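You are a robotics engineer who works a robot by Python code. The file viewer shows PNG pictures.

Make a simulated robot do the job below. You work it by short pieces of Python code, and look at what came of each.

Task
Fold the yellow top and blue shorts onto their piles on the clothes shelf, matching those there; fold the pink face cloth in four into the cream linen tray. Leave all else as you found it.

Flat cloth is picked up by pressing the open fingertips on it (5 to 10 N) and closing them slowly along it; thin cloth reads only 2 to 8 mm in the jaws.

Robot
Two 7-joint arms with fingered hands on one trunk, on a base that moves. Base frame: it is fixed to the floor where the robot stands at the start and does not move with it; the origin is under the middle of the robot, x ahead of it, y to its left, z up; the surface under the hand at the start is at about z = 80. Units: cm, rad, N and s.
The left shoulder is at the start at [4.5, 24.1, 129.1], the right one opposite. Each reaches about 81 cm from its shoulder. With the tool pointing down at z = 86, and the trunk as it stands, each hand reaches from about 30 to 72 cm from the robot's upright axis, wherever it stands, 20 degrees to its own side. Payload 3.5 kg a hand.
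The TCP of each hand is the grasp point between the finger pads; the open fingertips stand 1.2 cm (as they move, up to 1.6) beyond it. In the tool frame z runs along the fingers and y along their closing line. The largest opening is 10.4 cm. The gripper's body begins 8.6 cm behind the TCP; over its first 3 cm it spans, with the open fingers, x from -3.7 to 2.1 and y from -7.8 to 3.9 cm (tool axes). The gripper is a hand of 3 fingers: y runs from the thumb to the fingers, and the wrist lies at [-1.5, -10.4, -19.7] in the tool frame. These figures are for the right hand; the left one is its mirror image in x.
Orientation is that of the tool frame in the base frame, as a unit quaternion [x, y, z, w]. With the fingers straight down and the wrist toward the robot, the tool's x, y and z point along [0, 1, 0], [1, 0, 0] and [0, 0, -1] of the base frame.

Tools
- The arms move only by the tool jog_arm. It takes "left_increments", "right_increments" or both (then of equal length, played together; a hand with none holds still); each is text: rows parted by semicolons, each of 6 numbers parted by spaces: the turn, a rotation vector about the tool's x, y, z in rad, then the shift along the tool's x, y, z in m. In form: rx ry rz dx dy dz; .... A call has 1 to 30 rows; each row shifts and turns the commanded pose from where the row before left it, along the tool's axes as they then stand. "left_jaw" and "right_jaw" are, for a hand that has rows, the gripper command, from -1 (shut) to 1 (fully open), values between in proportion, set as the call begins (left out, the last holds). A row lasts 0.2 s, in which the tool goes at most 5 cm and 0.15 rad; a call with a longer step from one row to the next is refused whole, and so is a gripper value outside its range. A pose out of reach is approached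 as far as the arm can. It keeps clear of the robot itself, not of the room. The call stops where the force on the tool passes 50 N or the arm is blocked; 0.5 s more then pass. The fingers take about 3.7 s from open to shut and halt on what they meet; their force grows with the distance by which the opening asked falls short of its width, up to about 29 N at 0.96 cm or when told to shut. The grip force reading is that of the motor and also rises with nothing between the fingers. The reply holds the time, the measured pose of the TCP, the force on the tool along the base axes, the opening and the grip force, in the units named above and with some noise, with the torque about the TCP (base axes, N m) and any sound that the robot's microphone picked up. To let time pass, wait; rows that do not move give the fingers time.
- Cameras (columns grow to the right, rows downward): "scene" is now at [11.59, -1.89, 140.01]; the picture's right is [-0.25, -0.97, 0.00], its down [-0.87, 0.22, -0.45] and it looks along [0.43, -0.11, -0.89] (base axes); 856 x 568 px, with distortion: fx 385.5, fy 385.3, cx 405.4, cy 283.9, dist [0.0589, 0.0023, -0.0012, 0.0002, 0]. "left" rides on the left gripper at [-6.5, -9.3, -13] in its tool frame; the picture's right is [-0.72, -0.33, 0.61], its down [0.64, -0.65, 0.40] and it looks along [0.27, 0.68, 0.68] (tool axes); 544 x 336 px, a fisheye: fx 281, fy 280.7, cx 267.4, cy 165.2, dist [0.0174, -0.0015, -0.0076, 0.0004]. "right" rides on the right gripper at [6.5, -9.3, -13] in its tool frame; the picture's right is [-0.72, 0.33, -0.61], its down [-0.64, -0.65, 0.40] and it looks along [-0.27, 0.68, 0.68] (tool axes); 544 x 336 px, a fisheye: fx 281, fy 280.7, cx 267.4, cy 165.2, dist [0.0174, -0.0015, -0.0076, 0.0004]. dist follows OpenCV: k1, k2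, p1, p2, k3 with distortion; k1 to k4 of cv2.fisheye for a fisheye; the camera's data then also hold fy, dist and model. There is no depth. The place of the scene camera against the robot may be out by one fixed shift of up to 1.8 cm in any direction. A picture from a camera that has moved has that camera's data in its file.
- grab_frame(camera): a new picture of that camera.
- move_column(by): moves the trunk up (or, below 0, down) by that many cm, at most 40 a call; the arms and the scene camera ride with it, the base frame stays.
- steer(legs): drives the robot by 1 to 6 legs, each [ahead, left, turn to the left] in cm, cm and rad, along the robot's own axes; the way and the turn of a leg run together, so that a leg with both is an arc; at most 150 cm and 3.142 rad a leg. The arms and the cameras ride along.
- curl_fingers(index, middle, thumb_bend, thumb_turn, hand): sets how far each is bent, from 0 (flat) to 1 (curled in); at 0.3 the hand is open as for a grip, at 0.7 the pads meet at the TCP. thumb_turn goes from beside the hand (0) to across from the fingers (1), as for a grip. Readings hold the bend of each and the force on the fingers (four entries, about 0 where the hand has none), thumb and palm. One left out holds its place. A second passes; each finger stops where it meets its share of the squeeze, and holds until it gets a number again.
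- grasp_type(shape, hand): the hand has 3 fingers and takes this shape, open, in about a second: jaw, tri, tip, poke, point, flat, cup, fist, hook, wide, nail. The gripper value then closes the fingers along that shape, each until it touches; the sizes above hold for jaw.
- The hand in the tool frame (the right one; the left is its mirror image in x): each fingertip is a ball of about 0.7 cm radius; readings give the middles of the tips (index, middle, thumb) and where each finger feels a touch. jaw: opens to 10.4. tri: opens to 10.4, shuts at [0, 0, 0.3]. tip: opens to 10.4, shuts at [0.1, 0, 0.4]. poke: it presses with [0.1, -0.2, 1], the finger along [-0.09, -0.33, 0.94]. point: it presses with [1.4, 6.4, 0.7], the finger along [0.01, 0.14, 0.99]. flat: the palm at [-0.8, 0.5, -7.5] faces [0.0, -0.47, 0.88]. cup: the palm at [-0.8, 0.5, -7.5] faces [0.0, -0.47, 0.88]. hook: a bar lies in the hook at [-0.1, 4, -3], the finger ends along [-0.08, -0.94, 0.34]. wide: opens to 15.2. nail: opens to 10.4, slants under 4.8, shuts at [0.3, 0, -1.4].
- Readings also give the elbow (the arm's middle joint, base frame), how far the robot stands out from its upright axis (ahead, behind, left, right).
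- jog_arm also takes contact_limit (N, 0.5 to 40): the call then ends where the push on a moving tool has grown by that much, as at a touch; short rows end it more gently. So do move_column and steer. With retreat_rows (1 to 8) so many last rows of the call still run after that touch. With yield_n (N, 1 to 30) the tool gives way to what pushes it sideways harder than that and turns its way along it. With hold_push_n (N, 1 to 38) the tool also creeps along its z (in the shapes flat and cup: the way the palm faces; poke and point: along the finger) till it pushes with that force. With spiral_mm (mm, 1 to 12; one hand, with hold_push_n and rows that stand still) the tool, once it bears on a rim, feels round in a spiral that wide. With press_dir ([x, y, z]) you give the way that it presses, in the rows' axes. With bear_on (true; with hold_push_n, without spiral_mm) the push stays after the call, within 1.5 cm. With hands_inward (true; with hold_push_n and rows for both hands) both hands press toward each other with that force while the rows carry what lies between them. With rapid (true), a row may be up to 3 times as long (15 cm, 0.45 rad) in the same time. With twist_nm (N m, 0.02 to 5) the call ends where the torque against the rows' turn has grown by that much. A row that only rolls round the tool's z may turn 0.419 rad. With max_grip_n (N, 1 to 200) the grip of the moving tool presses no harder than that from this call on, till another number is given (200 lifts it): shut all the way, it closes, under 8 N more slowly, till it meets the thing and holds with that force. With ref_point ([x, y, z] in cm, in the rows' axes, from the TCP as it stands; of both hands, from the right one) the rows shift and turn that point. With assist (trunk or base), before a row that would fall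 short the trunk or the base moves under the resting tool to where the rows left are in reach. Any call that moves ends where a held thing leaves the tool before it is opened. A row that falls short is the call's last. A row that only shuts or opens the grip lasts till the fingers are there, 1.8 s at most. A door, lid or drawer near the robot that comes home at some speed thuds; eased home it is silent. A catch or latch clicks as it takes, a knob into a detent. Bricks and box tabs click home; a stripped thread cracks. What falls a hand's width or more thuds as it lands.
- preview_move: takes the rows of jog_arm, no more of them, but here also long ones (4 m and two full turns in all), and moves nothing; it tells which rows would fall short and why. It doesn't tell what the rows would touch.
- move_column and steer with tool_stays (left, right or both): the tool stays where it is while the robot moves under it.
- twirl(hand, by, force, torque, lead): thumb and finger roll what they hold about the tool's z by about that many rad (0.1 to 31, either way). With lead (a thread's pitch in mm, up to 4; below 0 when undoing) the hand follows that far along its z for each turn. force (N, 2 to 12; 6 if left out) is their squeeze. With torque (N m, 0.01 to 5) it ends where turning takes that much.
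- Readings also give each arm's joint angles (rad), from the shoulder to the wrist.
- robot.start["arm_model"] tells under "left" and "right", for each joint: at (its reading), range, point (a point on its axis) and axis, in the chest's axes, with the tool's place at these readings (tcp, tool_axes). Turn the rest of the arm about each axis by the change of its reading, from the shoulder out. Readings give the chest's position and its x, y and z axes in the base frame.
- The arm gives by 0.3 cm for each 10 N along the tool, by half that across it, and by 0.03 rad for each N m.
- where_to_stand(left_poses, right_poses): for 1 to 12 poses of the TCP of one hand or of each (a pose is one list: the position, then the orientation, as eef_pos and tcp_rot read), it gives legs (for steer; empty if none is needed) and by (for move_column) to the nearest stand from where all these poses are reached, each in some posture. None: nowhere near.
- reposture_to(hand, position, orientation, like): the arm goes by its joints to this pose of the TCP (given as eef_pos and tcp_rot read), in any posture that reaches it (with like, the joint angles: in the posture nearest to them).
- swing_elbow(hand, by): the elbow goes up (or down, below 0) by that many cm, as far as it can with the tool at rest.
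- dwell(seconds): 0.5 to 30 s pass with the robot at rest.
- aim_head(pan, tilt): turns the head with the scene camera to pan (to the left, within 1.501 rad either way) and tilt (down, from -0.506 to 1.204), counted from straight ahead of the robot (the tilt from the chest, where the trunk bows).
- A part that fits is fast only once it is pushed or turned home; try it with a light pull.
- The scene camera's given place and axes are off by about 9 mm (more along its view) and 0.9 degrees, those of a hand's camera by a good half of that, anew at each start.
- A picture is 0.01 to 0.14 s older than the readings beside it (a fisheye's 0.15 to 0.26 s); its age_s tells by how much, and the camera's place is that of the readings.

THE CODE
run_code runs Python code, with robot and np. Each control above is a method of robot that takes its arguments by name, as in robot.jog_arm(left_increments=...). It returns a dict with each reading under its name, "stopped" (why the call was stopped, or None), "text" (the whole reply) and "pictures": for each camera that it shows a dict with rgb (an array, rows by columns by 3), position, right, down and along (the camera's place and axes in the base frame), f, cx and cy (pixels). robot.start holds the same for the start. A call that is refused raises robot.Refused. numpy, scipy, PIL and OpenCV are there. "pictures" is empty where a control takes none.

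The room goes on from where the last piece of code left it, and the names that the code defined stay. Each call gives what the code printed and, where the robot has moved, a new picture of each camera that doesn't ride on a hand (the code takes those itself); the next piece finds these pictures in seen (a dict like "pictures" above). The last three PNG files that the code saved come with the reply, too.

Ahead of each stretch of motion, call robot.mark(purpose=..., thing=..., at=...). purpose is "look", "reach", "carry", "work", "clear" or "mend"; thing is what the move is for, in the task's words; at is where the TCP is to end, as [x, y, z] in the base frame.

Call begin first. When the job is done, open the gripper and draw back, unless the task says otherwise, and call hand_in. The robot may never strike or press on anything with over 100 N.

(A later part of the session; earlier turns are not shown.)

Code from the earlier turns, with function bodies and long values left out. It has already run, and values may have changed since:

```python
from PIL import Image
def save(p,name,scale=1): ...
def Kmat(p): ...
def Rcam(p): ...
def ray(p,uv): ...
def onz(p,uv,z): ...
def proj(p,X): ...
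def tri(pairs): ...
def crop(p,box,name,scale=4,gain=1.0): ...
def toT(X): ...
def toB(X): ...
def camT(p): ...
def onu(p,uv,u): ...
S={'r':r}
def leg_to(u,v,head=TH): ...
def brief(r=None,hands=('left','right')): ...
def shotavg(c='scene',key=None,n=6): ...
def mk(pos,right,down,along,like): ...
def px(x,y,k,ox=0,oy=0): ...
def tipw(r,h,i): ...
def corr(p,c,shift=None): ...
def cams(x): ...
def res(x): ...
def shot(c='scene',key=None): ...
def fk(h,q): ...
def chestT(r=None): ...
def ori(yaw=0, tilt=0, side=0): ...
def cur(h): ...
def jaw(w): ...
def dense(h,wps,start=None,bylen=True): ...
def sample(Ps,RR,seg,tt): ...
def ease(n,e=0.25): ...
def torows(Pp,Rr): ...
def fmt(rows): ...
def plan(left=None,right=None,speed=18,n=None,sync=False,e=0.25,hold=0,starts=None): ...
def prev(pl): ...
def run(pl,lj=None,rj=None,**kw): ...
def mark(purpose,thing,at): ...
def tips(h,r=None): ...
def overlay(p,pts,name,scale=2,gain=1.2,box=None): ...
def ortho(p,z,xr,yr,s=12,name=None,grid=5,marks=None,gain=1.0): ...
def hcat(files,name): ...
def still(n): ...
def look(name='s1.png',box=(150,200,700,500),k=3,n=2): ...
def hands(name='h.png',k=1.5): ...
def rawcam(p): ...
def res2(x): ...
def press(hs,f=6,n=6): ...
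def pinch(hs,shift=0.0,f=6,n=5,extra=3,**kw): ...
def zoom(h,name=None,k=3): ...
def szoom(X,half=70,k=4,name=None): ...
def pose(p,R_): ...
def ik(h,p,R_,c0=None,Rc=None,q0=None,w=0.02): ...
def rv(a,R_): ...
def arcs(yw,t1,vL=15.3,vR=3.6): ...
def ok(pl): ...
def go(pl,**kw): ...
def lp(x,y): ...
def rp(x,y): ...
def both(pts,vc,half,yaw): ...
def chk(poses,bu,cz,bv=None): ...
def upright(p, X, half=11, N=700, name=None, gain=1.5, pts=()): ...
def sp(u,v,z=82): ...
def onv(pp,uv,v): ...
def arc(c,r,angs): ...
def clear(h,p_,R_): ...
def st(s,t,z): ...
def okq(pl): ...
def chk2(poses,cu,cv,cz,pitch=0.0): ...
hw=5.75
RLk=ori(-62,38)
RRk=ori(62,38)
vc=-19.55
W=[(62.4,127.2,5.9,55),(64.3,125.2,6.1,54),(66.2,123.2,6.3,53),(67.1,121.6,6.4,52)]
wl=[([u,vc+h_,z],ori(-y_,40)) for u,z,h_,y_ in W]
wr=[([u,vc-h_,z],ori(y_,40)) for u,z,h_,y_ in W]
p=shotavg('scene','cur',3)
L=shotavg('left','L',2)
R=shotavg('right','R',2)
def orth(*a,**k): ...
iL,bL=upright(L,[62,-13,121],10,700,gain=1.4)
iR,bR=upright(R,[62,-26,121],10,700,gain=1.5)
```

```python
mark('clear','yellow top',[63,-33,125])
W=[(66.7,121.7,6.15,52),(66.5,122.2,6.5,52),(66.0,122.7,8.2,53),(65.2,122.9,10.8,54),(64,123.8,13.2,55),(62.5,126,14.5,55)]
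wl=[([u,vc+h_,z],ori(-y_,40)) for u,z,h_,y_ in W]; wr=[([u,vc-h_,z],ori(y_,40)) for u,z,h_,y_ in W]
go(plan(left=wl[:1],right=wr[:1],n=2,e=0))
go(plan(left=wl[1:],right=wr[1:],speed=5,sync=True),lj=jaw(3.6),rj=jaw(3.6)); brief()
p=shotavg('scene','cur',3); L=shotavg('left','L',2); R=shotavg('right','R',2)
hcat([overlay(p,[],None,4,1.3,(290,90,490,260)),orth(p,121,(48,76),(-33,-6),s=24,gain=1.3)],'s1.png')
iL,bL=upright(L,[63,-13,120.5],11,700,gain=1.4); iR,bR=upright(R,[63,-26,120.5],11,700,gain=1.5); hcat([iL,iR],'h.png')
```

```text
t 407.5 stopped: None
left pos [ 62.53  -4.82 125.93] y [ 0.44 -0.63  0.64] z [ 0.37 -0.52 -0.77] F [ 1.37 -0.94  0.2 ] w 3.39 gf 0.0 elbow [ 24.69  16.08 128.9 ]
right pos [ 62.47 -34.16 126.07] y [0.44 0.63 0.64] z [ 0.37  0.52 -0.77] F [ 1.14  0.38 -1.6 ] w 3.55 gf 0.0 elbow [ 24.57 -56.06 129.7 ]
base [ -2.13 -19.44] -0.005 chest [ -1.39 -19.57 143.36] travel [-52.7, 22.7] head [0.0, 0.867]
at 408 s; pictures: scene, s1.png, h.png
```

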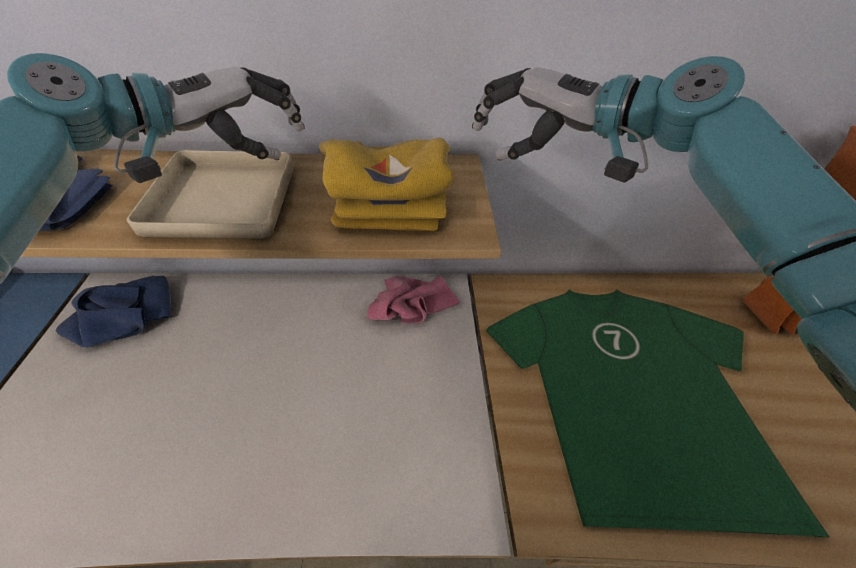

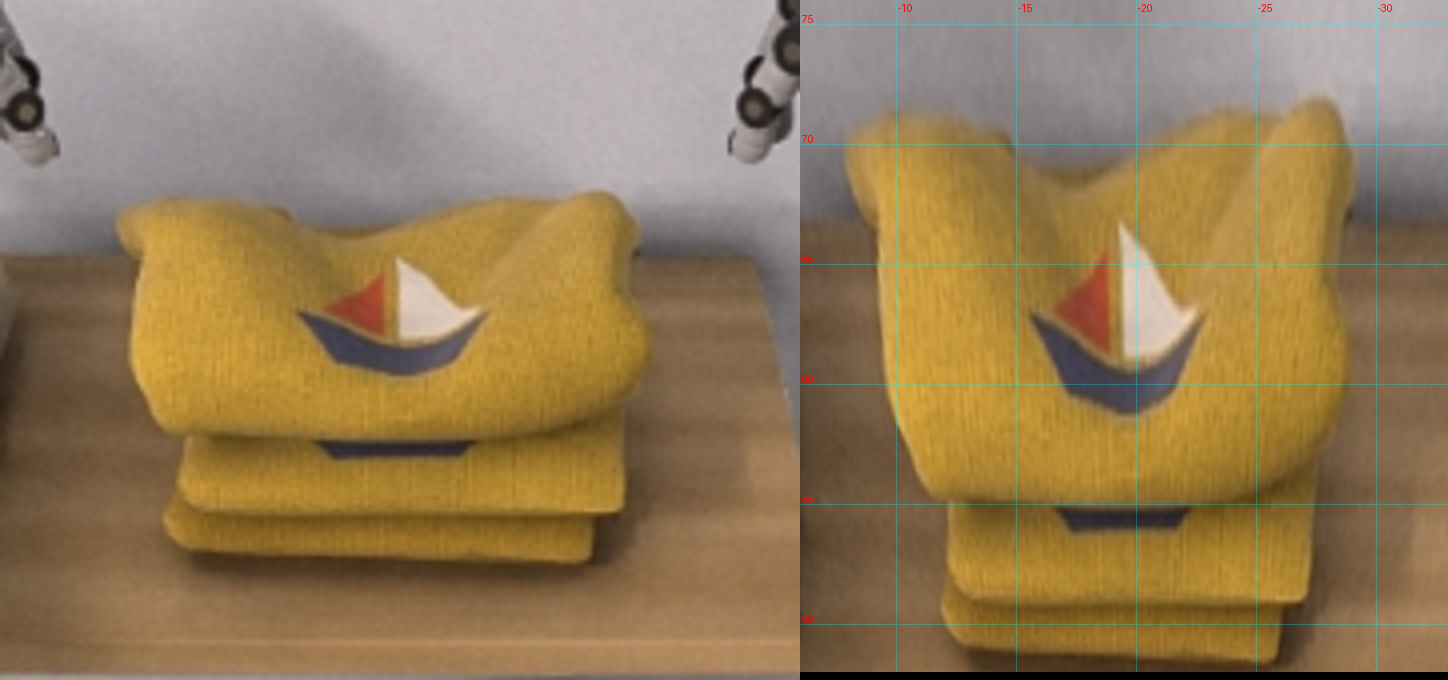

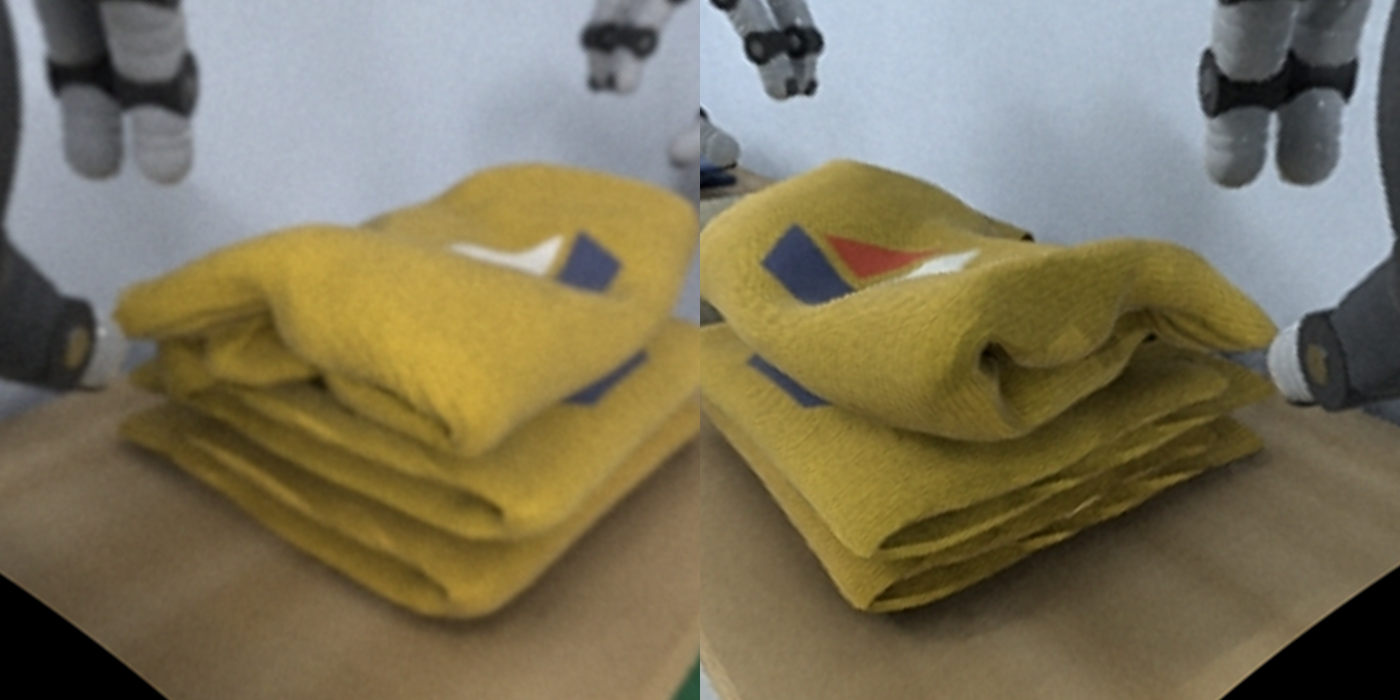

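```python
print('right ridge',[onv(L,bL(540,163),v) for v in (-25,-27)],[onv(R,bR(420,238),v) for v in (-26,-28)])
print('left ridge',[onv(R,bR(140,160),v) for v in (-11,-13)],[onv(L,bL(320,225),v) for v in (-10,-12)])
print('left corner',tri([(L,bL(120,305)),(p,px(120,215,4,290,90))]),'front left',tri([(L,bL(470,452)),(p,px(172,432,4,290,90))]))
def palm_tcp(h,palm,R_): return np.array(palm,float)-R_@np.array([-0.8 if h=='right' else 0.8,0.5,-7.5])
for yaw in (14,18,22):
    RLf=ori(-yaw,30); RRf=ori(yaw,30)
    wl=[(palm_tcp('left',[57.5,vc+9,131],RLf),RLf),(palm_tcp('left',[58.5,vc+8,126],RLf),RLf),(palm_tcp('left',[58.5,vc+8,120.5],RLf),RLf)]
    wr=[(palm_tcp('right',[57.5,vc-9,131],RRf),RRf),(palm_tcp('right',[58.5,vc-8,126],RRf),RRf),(palm_tcp('right',[58.5,vc-8,120.5],RRf),RRf)]
    print(yaw,okq(plan(left=wl,right=wr,speed=14,sync=True)),np.round(wl[-1][0],1),clear('left',*wl[-1]))
```

```text
right ridge [array([ 63.3, -25. , 124.7]), array([ 64.4, -27. , 124.3])] [array([ 66. , -26. , 123.6]), array([ 63.9, -28. , 124.4])]
left ridge [array([ 63.9, -11. , 124.3]), array([ 62.9, -13. , 124.7])] [array([ 61.4, -10. , 125.3]), array([ 63.3, -12. , 124.6])]
left corner (array([ 68.21,  -8.32, 121.98]), [0.06, 0.06]) front left (array([ 57.31, -11.26, 119.69]), [0.11, 0.11])
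14 True [ 61.5 -13.1 113.8] {'cam': array([ 45.8, -15.9, 120.4]), 'wrist': array([ 43.6,  -7.1, 125.6]), 'thumb': array([ 51.9, -10.7, 117.3])}
18 True [ 61.4 -13.3 113.8] {'cam': array([ 45.6, -15. , 120.4]), 'wrist': array([ 43.9,  -6.1, 125.6]), 'thumb': array([ 52. , -10.3, 117.3])}
22 True [ 61.3 -13.5 113.8] {'cam': array([ 45.3, -14.1, 120.4]), 'wrist': array([ 44.4,  -5.1, 125.6]), 'thumb': array([ 52.1,  -9.8, 117.3])}
at 408 s; pictures: scene
```

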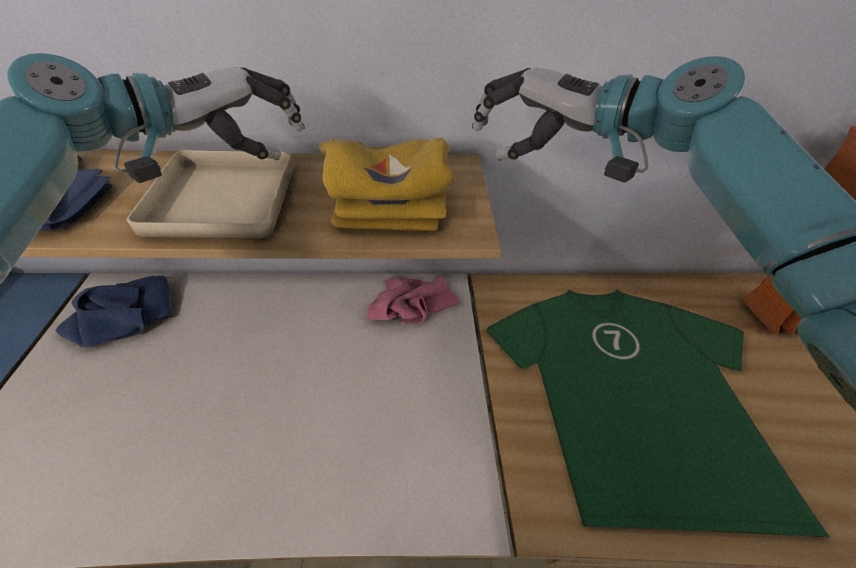

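```python
RLf=ori(-15,30); RRf=ori(15,30)
mark('work','yellow top',palm_tcp('right',[59,vc-7.6,120.8],RRf))
S['r']=robot.grasp_type(shape='flat',hand='left'); S['r']=robot.grasp_type(shape='flat',hand='right')
wl=[(palm_tcp('left',[58.5,vc+10.5,130],ori(-28,33)),ori(-28,33)),(palm_tcp('left',[59,vc+7.6,127],RLf),RLf)]
wr=[(palm_tcp('right',[58.5,vc-10.5,130],ori(28,33)),ori(28,33)),(palm_tcp('right',[59,vc-7.6,127],RRf),RRf)]
go(plan(left=wl,right=wr,speed=16,sync=True)); brief(); print(tips('left'),tips('right'))
p=look('s1.png',box=(250,80,530,280),k=4); hands()
```

```text
t 411.6 stopped: None
left pos [ 61.91 -13.54 120.27] y [ 0.84 -0.23  0.5 ] z [ 0.48 -0.13 -0.87] F [-0.32 -0.02  0.6 ] w 9.59 gf 0.0 elbow [ 22.81   8.45 122.9 ]
right pos [ 62.03 -25.57 120.22] y [0.84 0.22 0.5 ] z [ 0.49  0.13 -0.86] F [0.99 0.74 0.  ] w 0.0 gf 0.1 elbow [ 23.12 -48.53 123.7 ]
base [ -2.13 -19.44] -0.005 chest [ -1.38 -19.56 143.32] travel [-52.7, 22.7] head [0.0, 0.867]
[[ 68.5  -16.53 127.23]
 [ 70.14 -14.62 127.24]
 [ 63.28 -18.09 127.12]] [[ 68.6  -22.6  127.14]
 [ 70.19 -24.52 127.24]
 [ 63.36 -21.01 127.12]]
at 412 s; pictures: scene, s1.png, h.png
```

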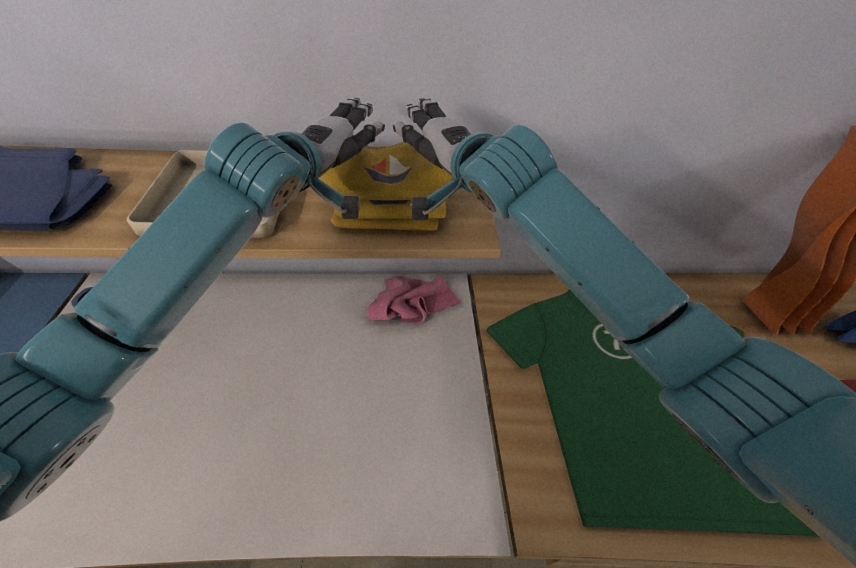

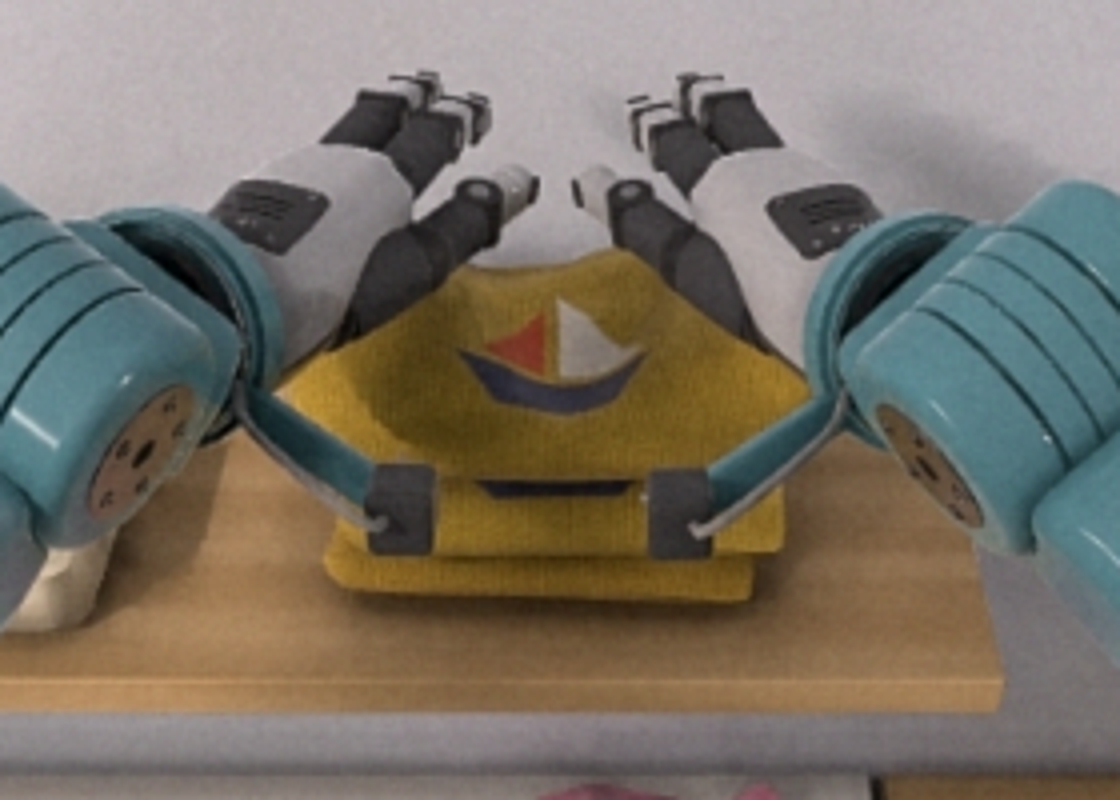

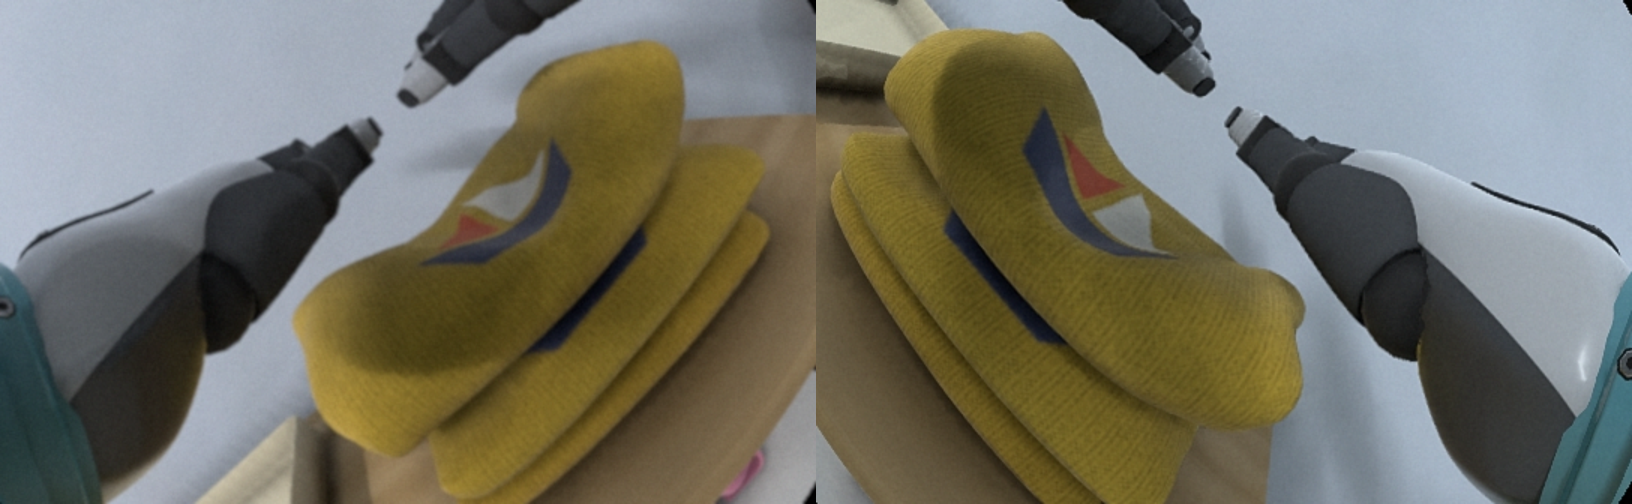

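```python
pl_,_=cur('left'); pr_,_=cur('right')
go(plan(left=[(pl_+[0,0,-4.6],RLf)],right=[(pr_+[0,0,-4.6],RRf)],speed=6),contact_limit=7); brief()
S['r']=robot.jog_arm(left_increments=still(10),right_increments=still(10),hold_push_n=10); brief(); print(tips('left'),tips('right'))
hands('h0.png')
mark('clear','yellow top',pr_+[-8,-3,5])
go(plan(left=[(pl_+[-0.3,0,0],RLf),(pl_+[-8,3,4],RLf)],right=[(pr_+[-0.3,0,0],RRf),(pr_+[-8,-3,4],RRf)],speed=14)); brief()
p=shotavg('scene','cur',3); L=shotavg('left','L',2); R=shotavg('right','R',2)
hcat([overlay(p,[],None,4,1.3,(290,90,490,260)),orth(p,121,(48,76),(-33,-6),s=24,gain=1.3)],'s1.png')
iL,bL=upright(L,[62,-19,120.5],13,700,gain=1.4); iR,bR=upright(R,[62,-20,120.5],13,700,gain=1.5); hcat([iL,iR],'h.png')
```

```text
t 414.0 stopped: None
left pos [ 61.91 -13.56 115.73] y [ 0.83 -0.22  0.5 ] z [ 0.49 -0.13 -0.86] F [0.37 0.16 1.  ] w 9.59 gf 0.1 elbow [ 21.76   8.88 121.9 ]
right pos [ 61.93 -25.55 115.66] y [0.84 0.22 0.5 ] z [ 0.48  0.13 -0.87] F [-0.33 -1.01  1.4 ] w 0.0 gf 0.1 elbow [ 21.85 -48.09 122.3 ]
base [ -2.13 -19.44] -0.005 chest [ -1.4  -19.58 143.31] travel [-52.7, 22.7] head [0.0, 0.867]
t 416.7 stopped: None
left pos [ 61.92 -13.59 114.56] y [ 0.83 -0.22  0.51] z [ 0.49 -0.14 -0.86] F [1.72 0.29 9.2 ] w 9.59 gf 0.1 elbow [ 21.43   8.63 121.6 ]
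right pos [ 61.91 -25.45 114.4 ] y [0.84 0.22 0.5 ] z [ 0.48  0.13 -0.87] F [-0.67  0.04  7.1 ] w 9.59 gf 0.0 elbow [ 21.6  -47.76 121.9 ]
base [ -2.13 -19.44] -0.003 chest [ -1.54 -19.53 143.31] travel [-52.7, 22.7] head [0.0, 0.867]
[[ 68.44 -16.51 121.6 ]
 [ 70.07 -14.59 121.63]
 [ 63.37 -17.96 121.63]] [[ 68.48 -22.49 121.33]
 [ 70.15 -24.41 121.28]
 [ 63.35 -20.89 121.24]]
t 420.5 stopped: None
left pos [ 53.97 -10.56 123.72] y [ 0.84 -0.23  0.5 ] z [ 0.48 -0.12 -0.87] F [ 1.02 -0.87 -0.6 ] w 9.59 gf 0.2 elbow [ 19.88  13.83 121.7 ]
right pos [ 54.18 -28.73 123.79] y [0.84 0.22 0.5 ] z [ 0.48  0.13 -0.87] F [-0.24 -0.97  0.7 ] w 0.0 gf 0.2 elbow [ 19.95 -53.34 122.2 ]
base [ -2.13 -19.44] -0.005 chest [ -1.36 -19.58 143.31] travel [-52.7, 22.7] head [0.0, 0.867]
at 421 s; pictures: scene, h0.png, s1.png, h.png
```

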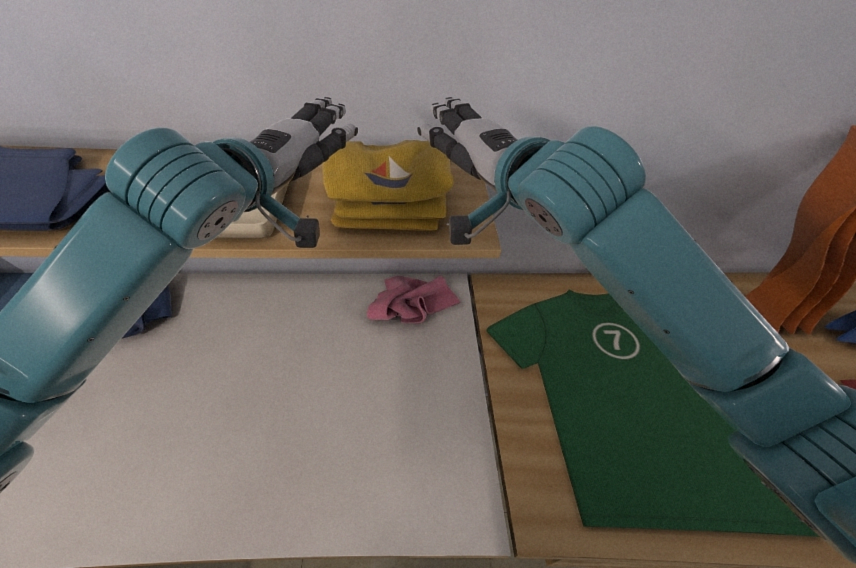

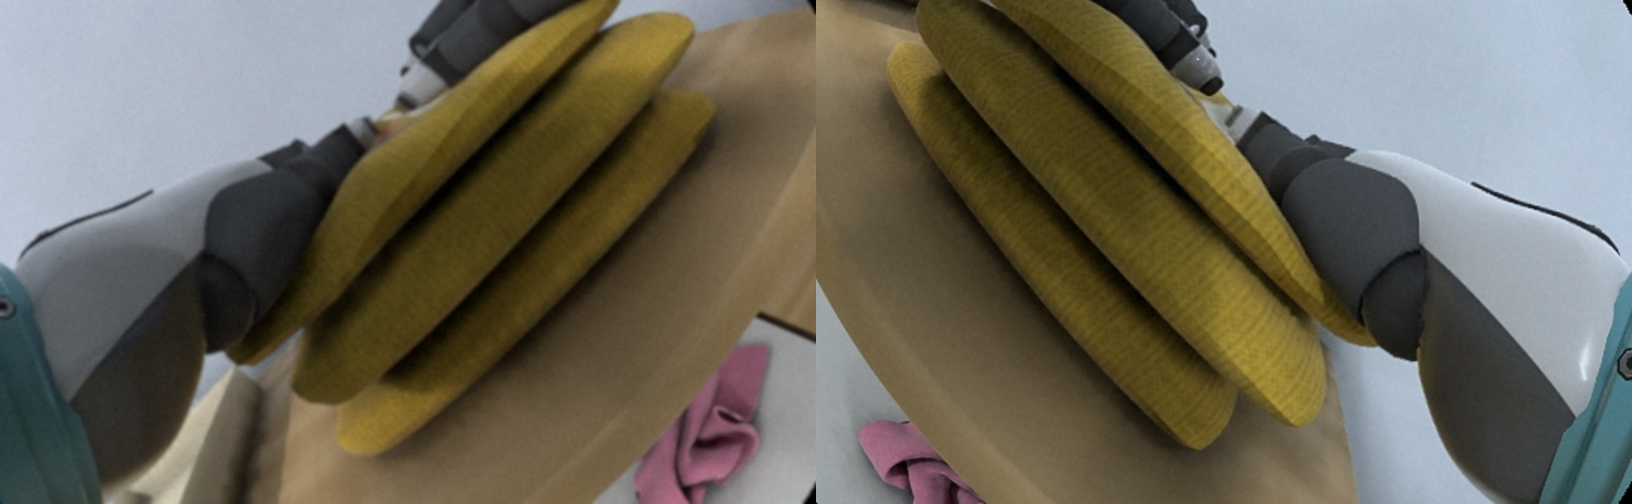

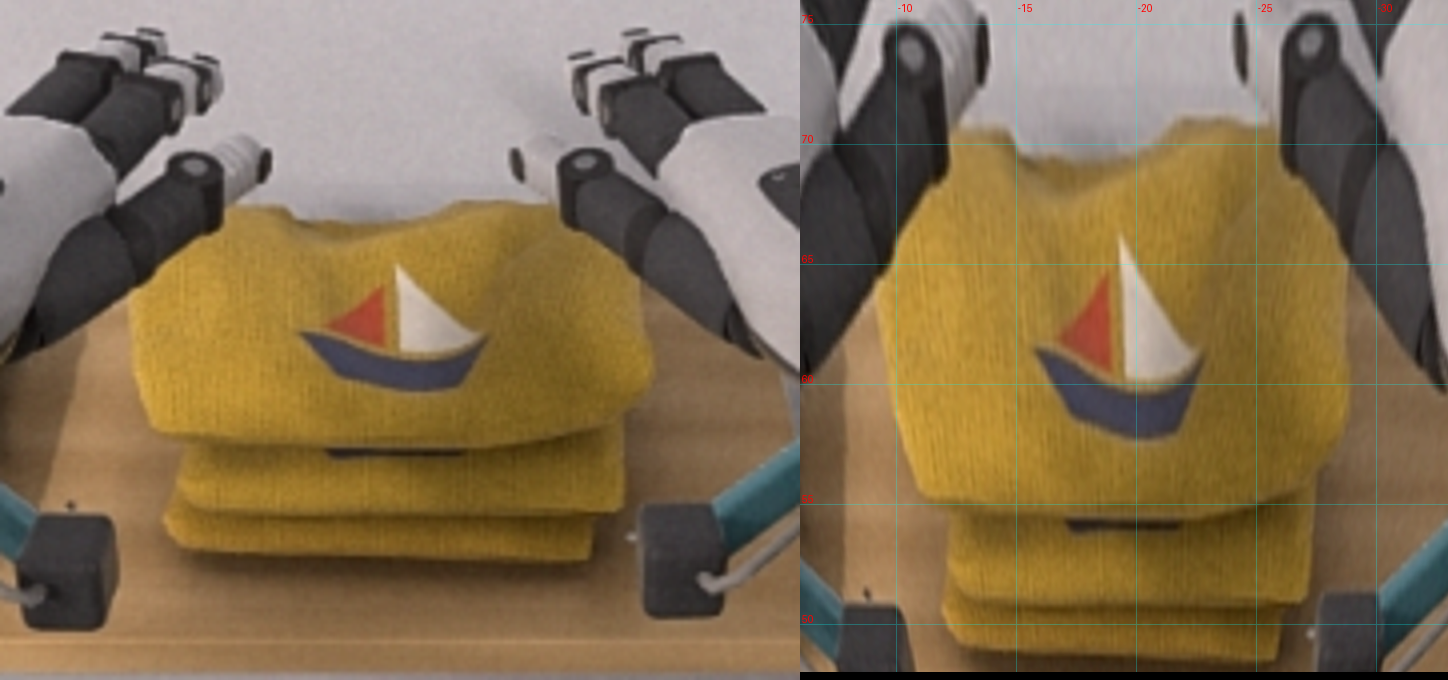

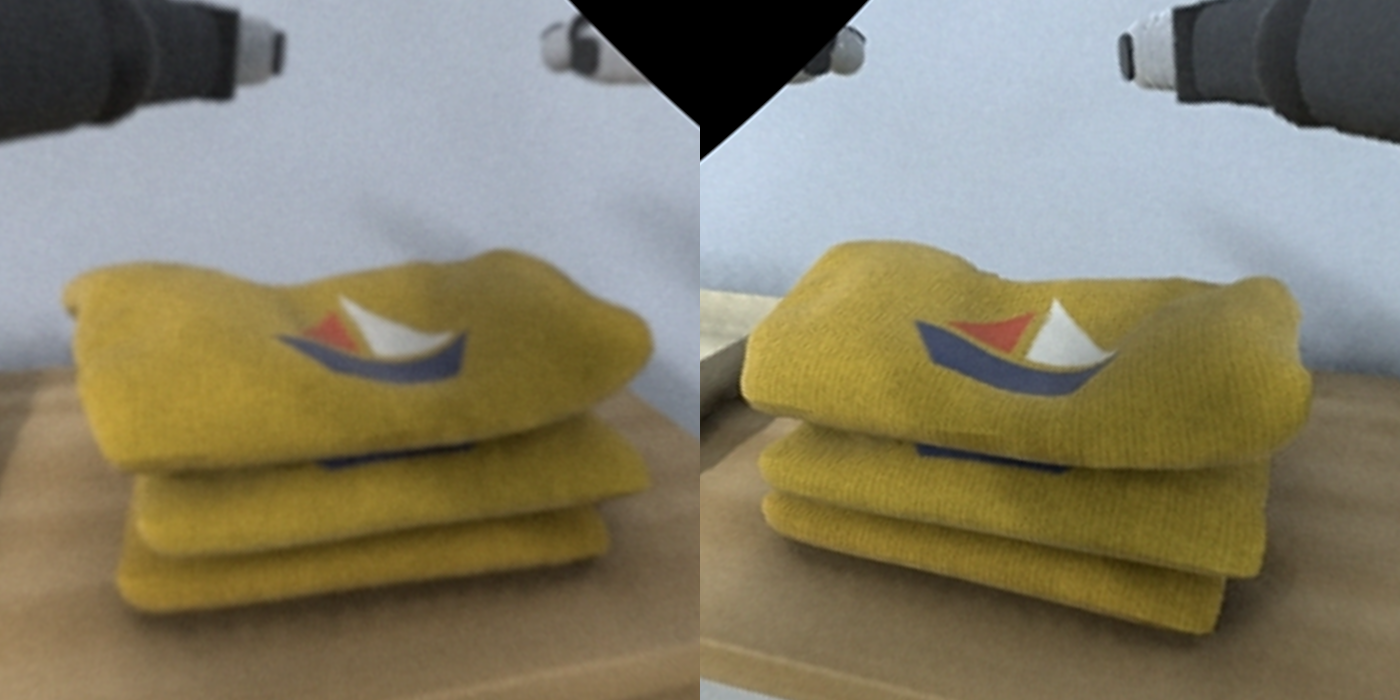

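```python
mark('reach','blue shorts',[42,40,100])
S['r']=robot.steer(legs=[leg_to(-8,24)]); brief()
wl=[([42,44,118],ori(-20,35))]; wr=[([40,4,118],ori(25,35))]
go(plan(left=wl,right=wr,speed=20))
S['r']=robot.grasp_type(shape='jaw',hand='left'); S['r']=robot.grasp_type(shape='jaw',hand='right')
pA=shotavg('scene','shA',4)
S['r']=robot.move_column(by=-18); brief()
pB=shotavg('scene','shB',4)
u,v=proj(pB,[67,43,82])[0]; print(u,v)
hcat([overlay(pA,[],None,1,1.3),overlay(pB,[],None,1,1.3)],'s1.png'); hands()
```

```text
t 423.9 stopped: None
left pos [ 48.13  33.1  123.71] y [ 0.84 -0.22  0.5 ] z [ 0.48 -0.12 -0.87] F [ 0.85 -0.73 -0.3 ] w 9.59 gf 0.1 elbow [ 13.96  57.37 121.8 ]
right pos [ 48.34  15.02 123.76] y [0.84 0.23 0.5 ] z [ 0.48  0.13 -0.87] F [-0.44 -1.27 -0.1 ] w 0.0 gf 0.0 elbow [ 14.21  -9.73 122.2 ]
base [-7.81 24.24] -0.001 chest [ -7.21  23.97 143.31] travel [-52.7, 22.7] head [0.0, 0.867]
t 430.0 stopped: None
left pos [ 42.    44.04 100.05] y [ 0.77 -0.28  0.57] z [ 0.54 -0.2  -0.82] F [ 1.55 -0.32 -0.2 ] w 9.91 gf 0.0 elbow [  1.7   67.38 102.2 ]
right pos [ 39.95   4.04 100.05] y [0.74 0.35 0.57] z [ 0.52  0.24 -0.82] F [-0.5  -0.86  1.1 ] w 10.41 gf 0.1 elbow [  0.68 -22.4  104.9 ]
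base [-7.81 24.25] -0.001 chest [ -4.5   23.99 125.33] travel [-34.7, 40.7] head [0.0, 0.867]
300.81863740461966 240.7271145274181
at 430 s; pictures: scene, s1.png, h.png
```

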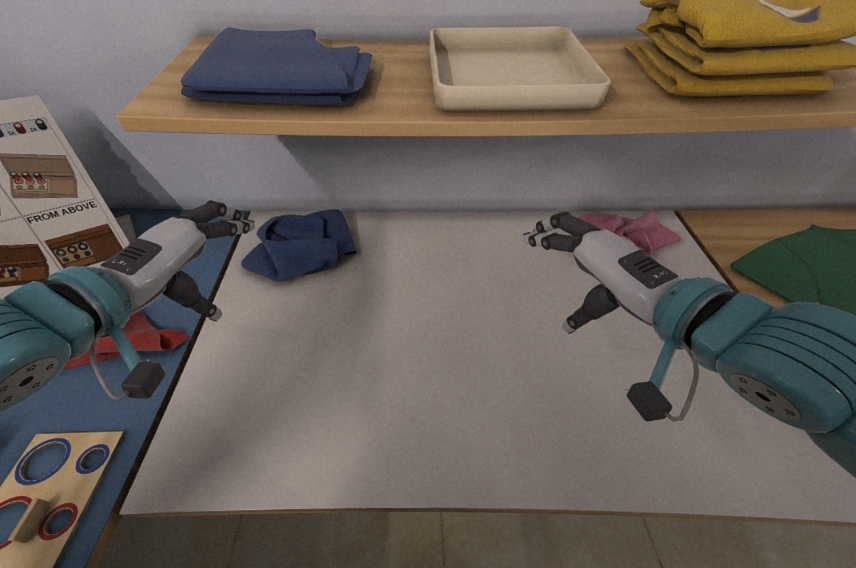

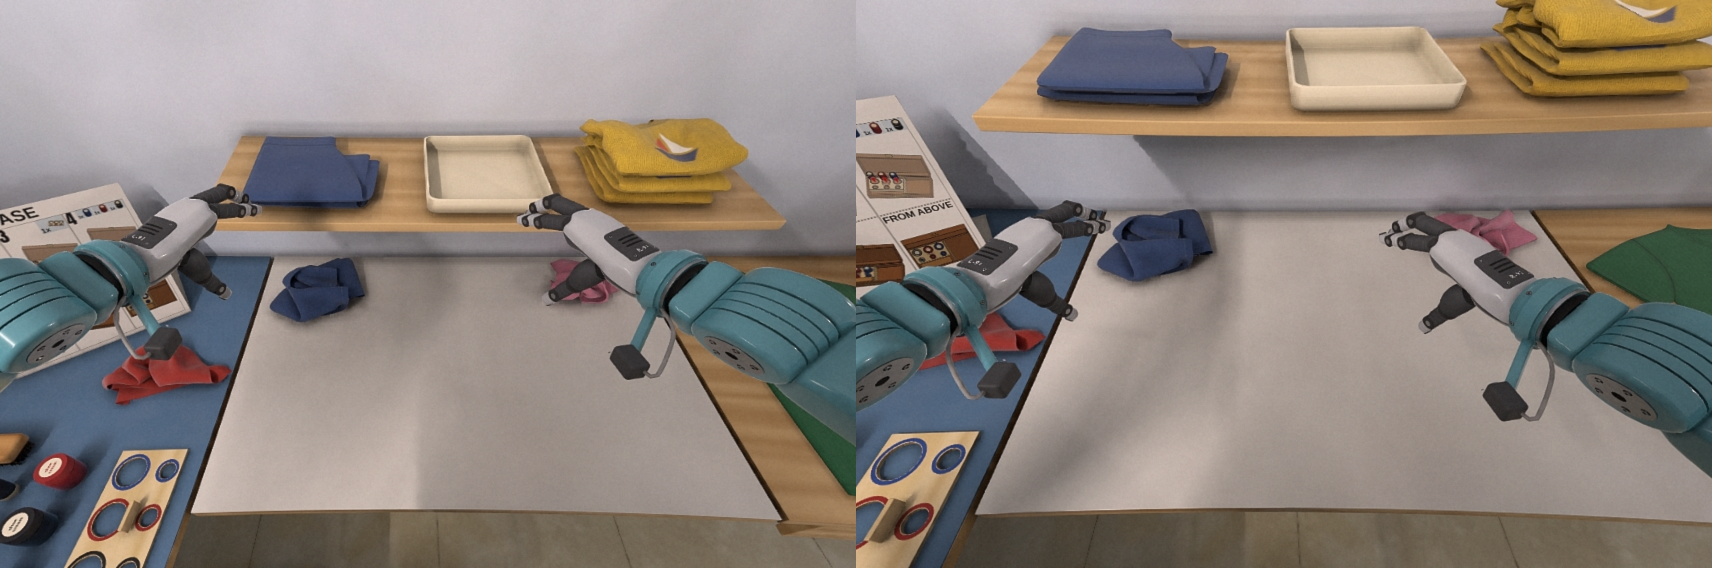

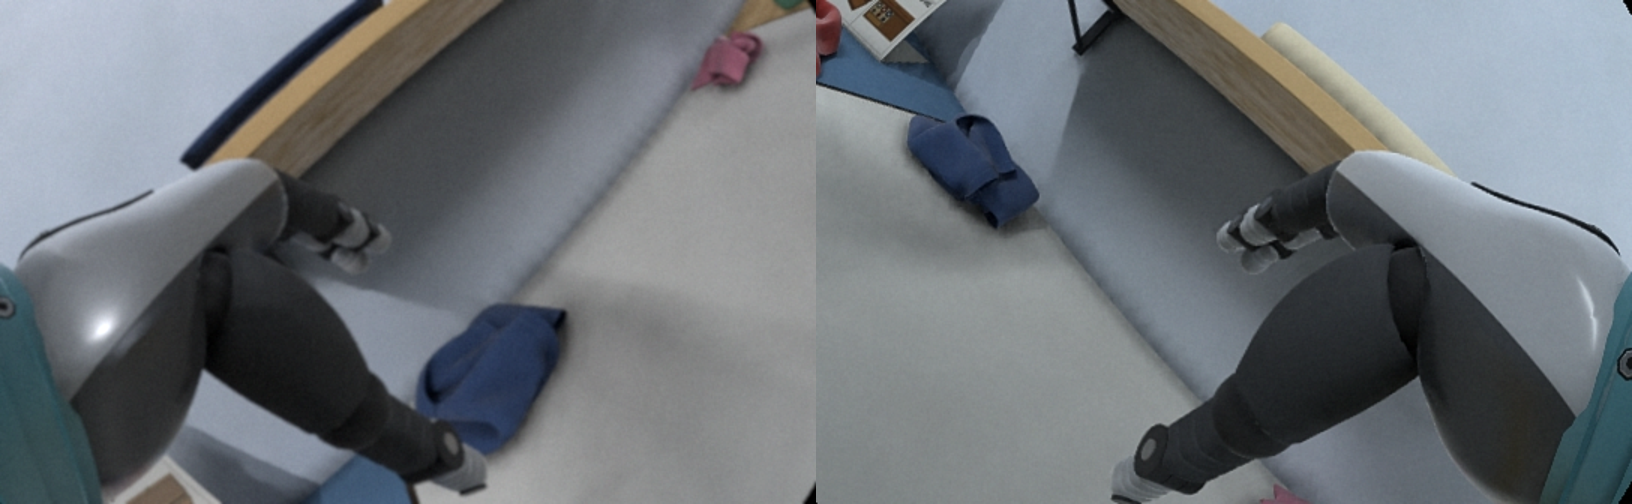

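```python
pB=shotavg('scene','shB',12); L=shotavg('left','L',8); R=shotavg('right','R',8)
X=[67,43,82]
iS,bS=upright(pB,X,14,800,gain=2.6); iA,bA=upright(pA,X,14,800,gain=2.6)
iL,bL=upright(L,X,14,800,gain=2.6); iR,bR=upright(R,X,14,800,gain=2.8)
hcat([iS,iA],'s1.png'); hcat([iL,iR],'h.png')
hcat([orth(pA,116.3,(52,78),(22,52),s=28,gain=2.2),upright(pB,[64,38,115],15,728,gain=2.2)[0]],'s2.png')
```

```text
at 430 s; pictures: s1.png, h.png, s2.png
```

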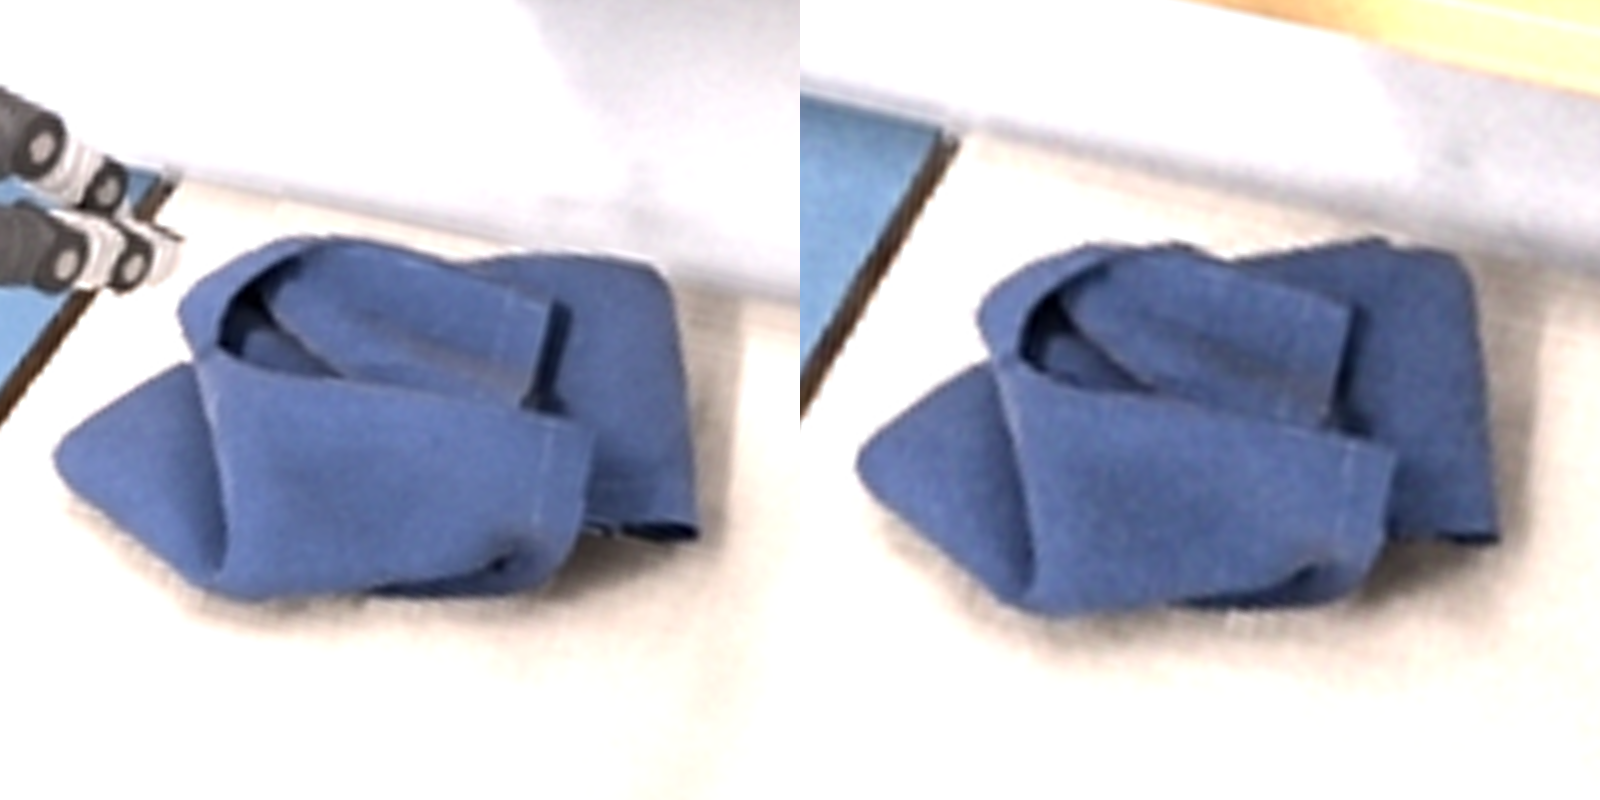

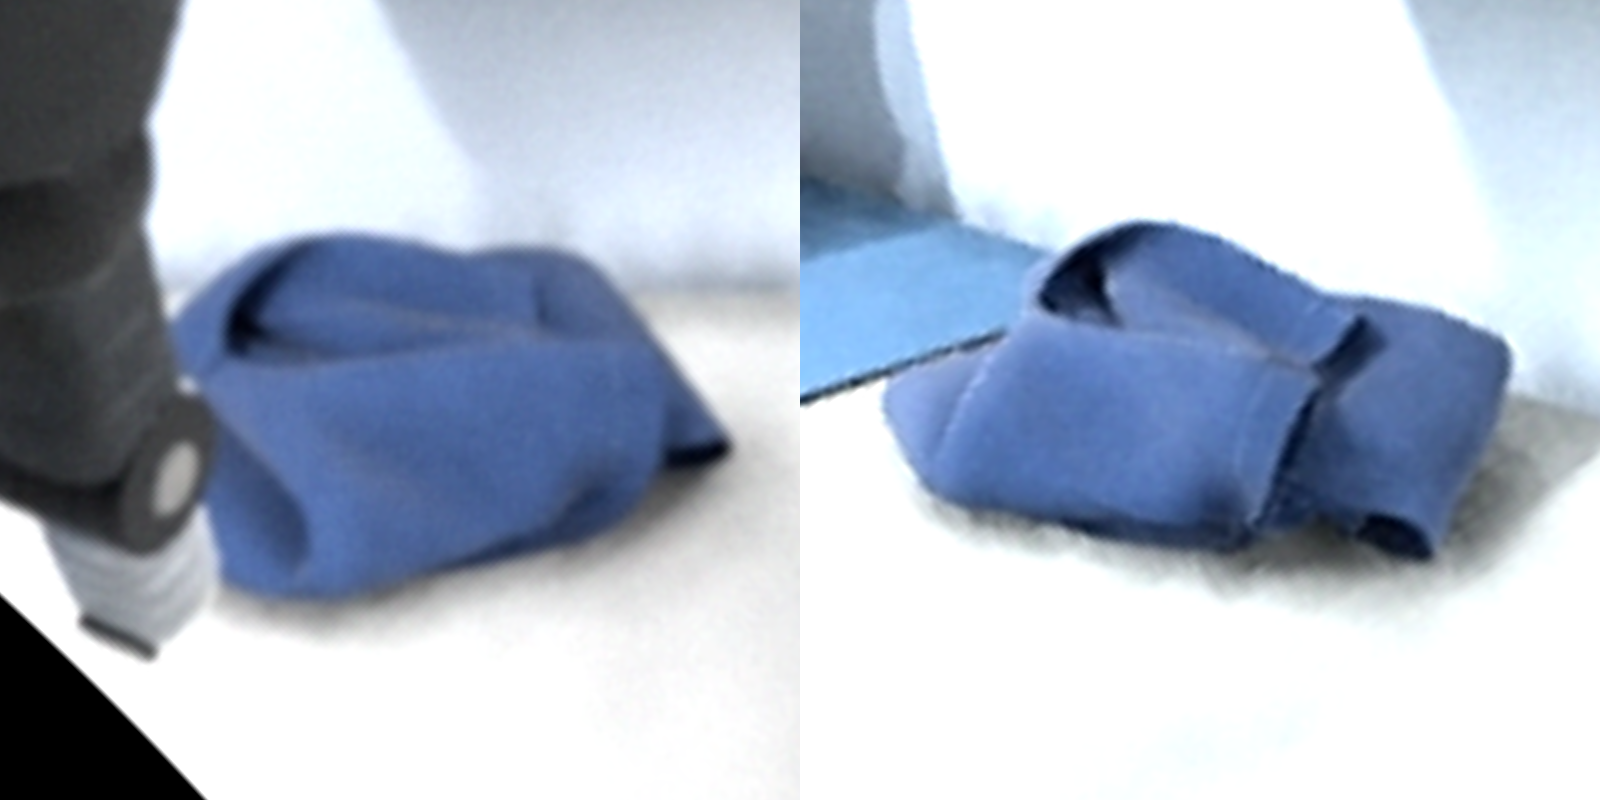

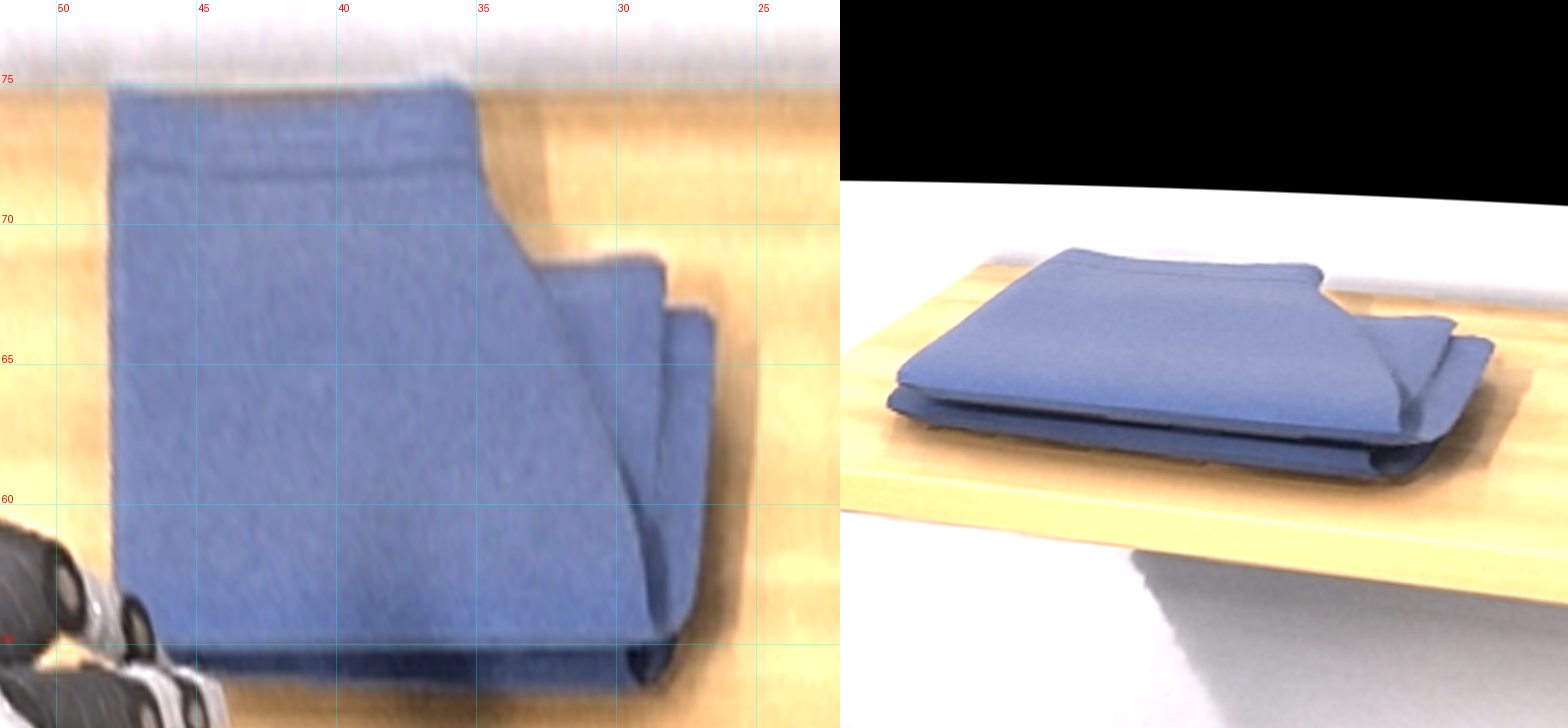

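```python
print('corner',tri([(pB,bS(697,532)),(L,bL(731,446)),(R,bR(634,550)),(pA,bA(700,538))]))
print('near hem inner corner',tri([(pB,bS(595,428)),(R,bR(517,378)),(pA,bA(597,452))]))
print('far hem corner',tri([(pB,bS(555,297)),(R,bR(562,315)),(pA,bA(550,303))]))
print('left tip',tri([(pB,bS(53,455)),(pA,bA(57,462))]))
print('back right',tri([(pB,bS(665,275)),(R,bR(708,350)),(pA,bA(665,268))]))
hcat([orth(pB,81,(54,80),(28,56),s=28,gain=2.4),orth(pA,81,(54,80),(28,56),s=28,gain=2.4)],'s1.png')
```

```text
corner (array([65.19, 31.67, 80.88]), [0.13, 0.31, 0.2, 0.07])
near hem inner corner (array([63.53, 35.11, 85.85]), [0.05, 0.06, 0.05])
far hem corner (array([70.09, 38.47, 85.4 ]), [0.08, 0.06, 0.13])
left tip (array([61.11, 53.6 , 81.29]), [0.03, 0.03])
back right (array([74.78, 35.55, 83.61]), [0.11, 0.04, 0.1])
at 430 s; pictures: s1.png
```

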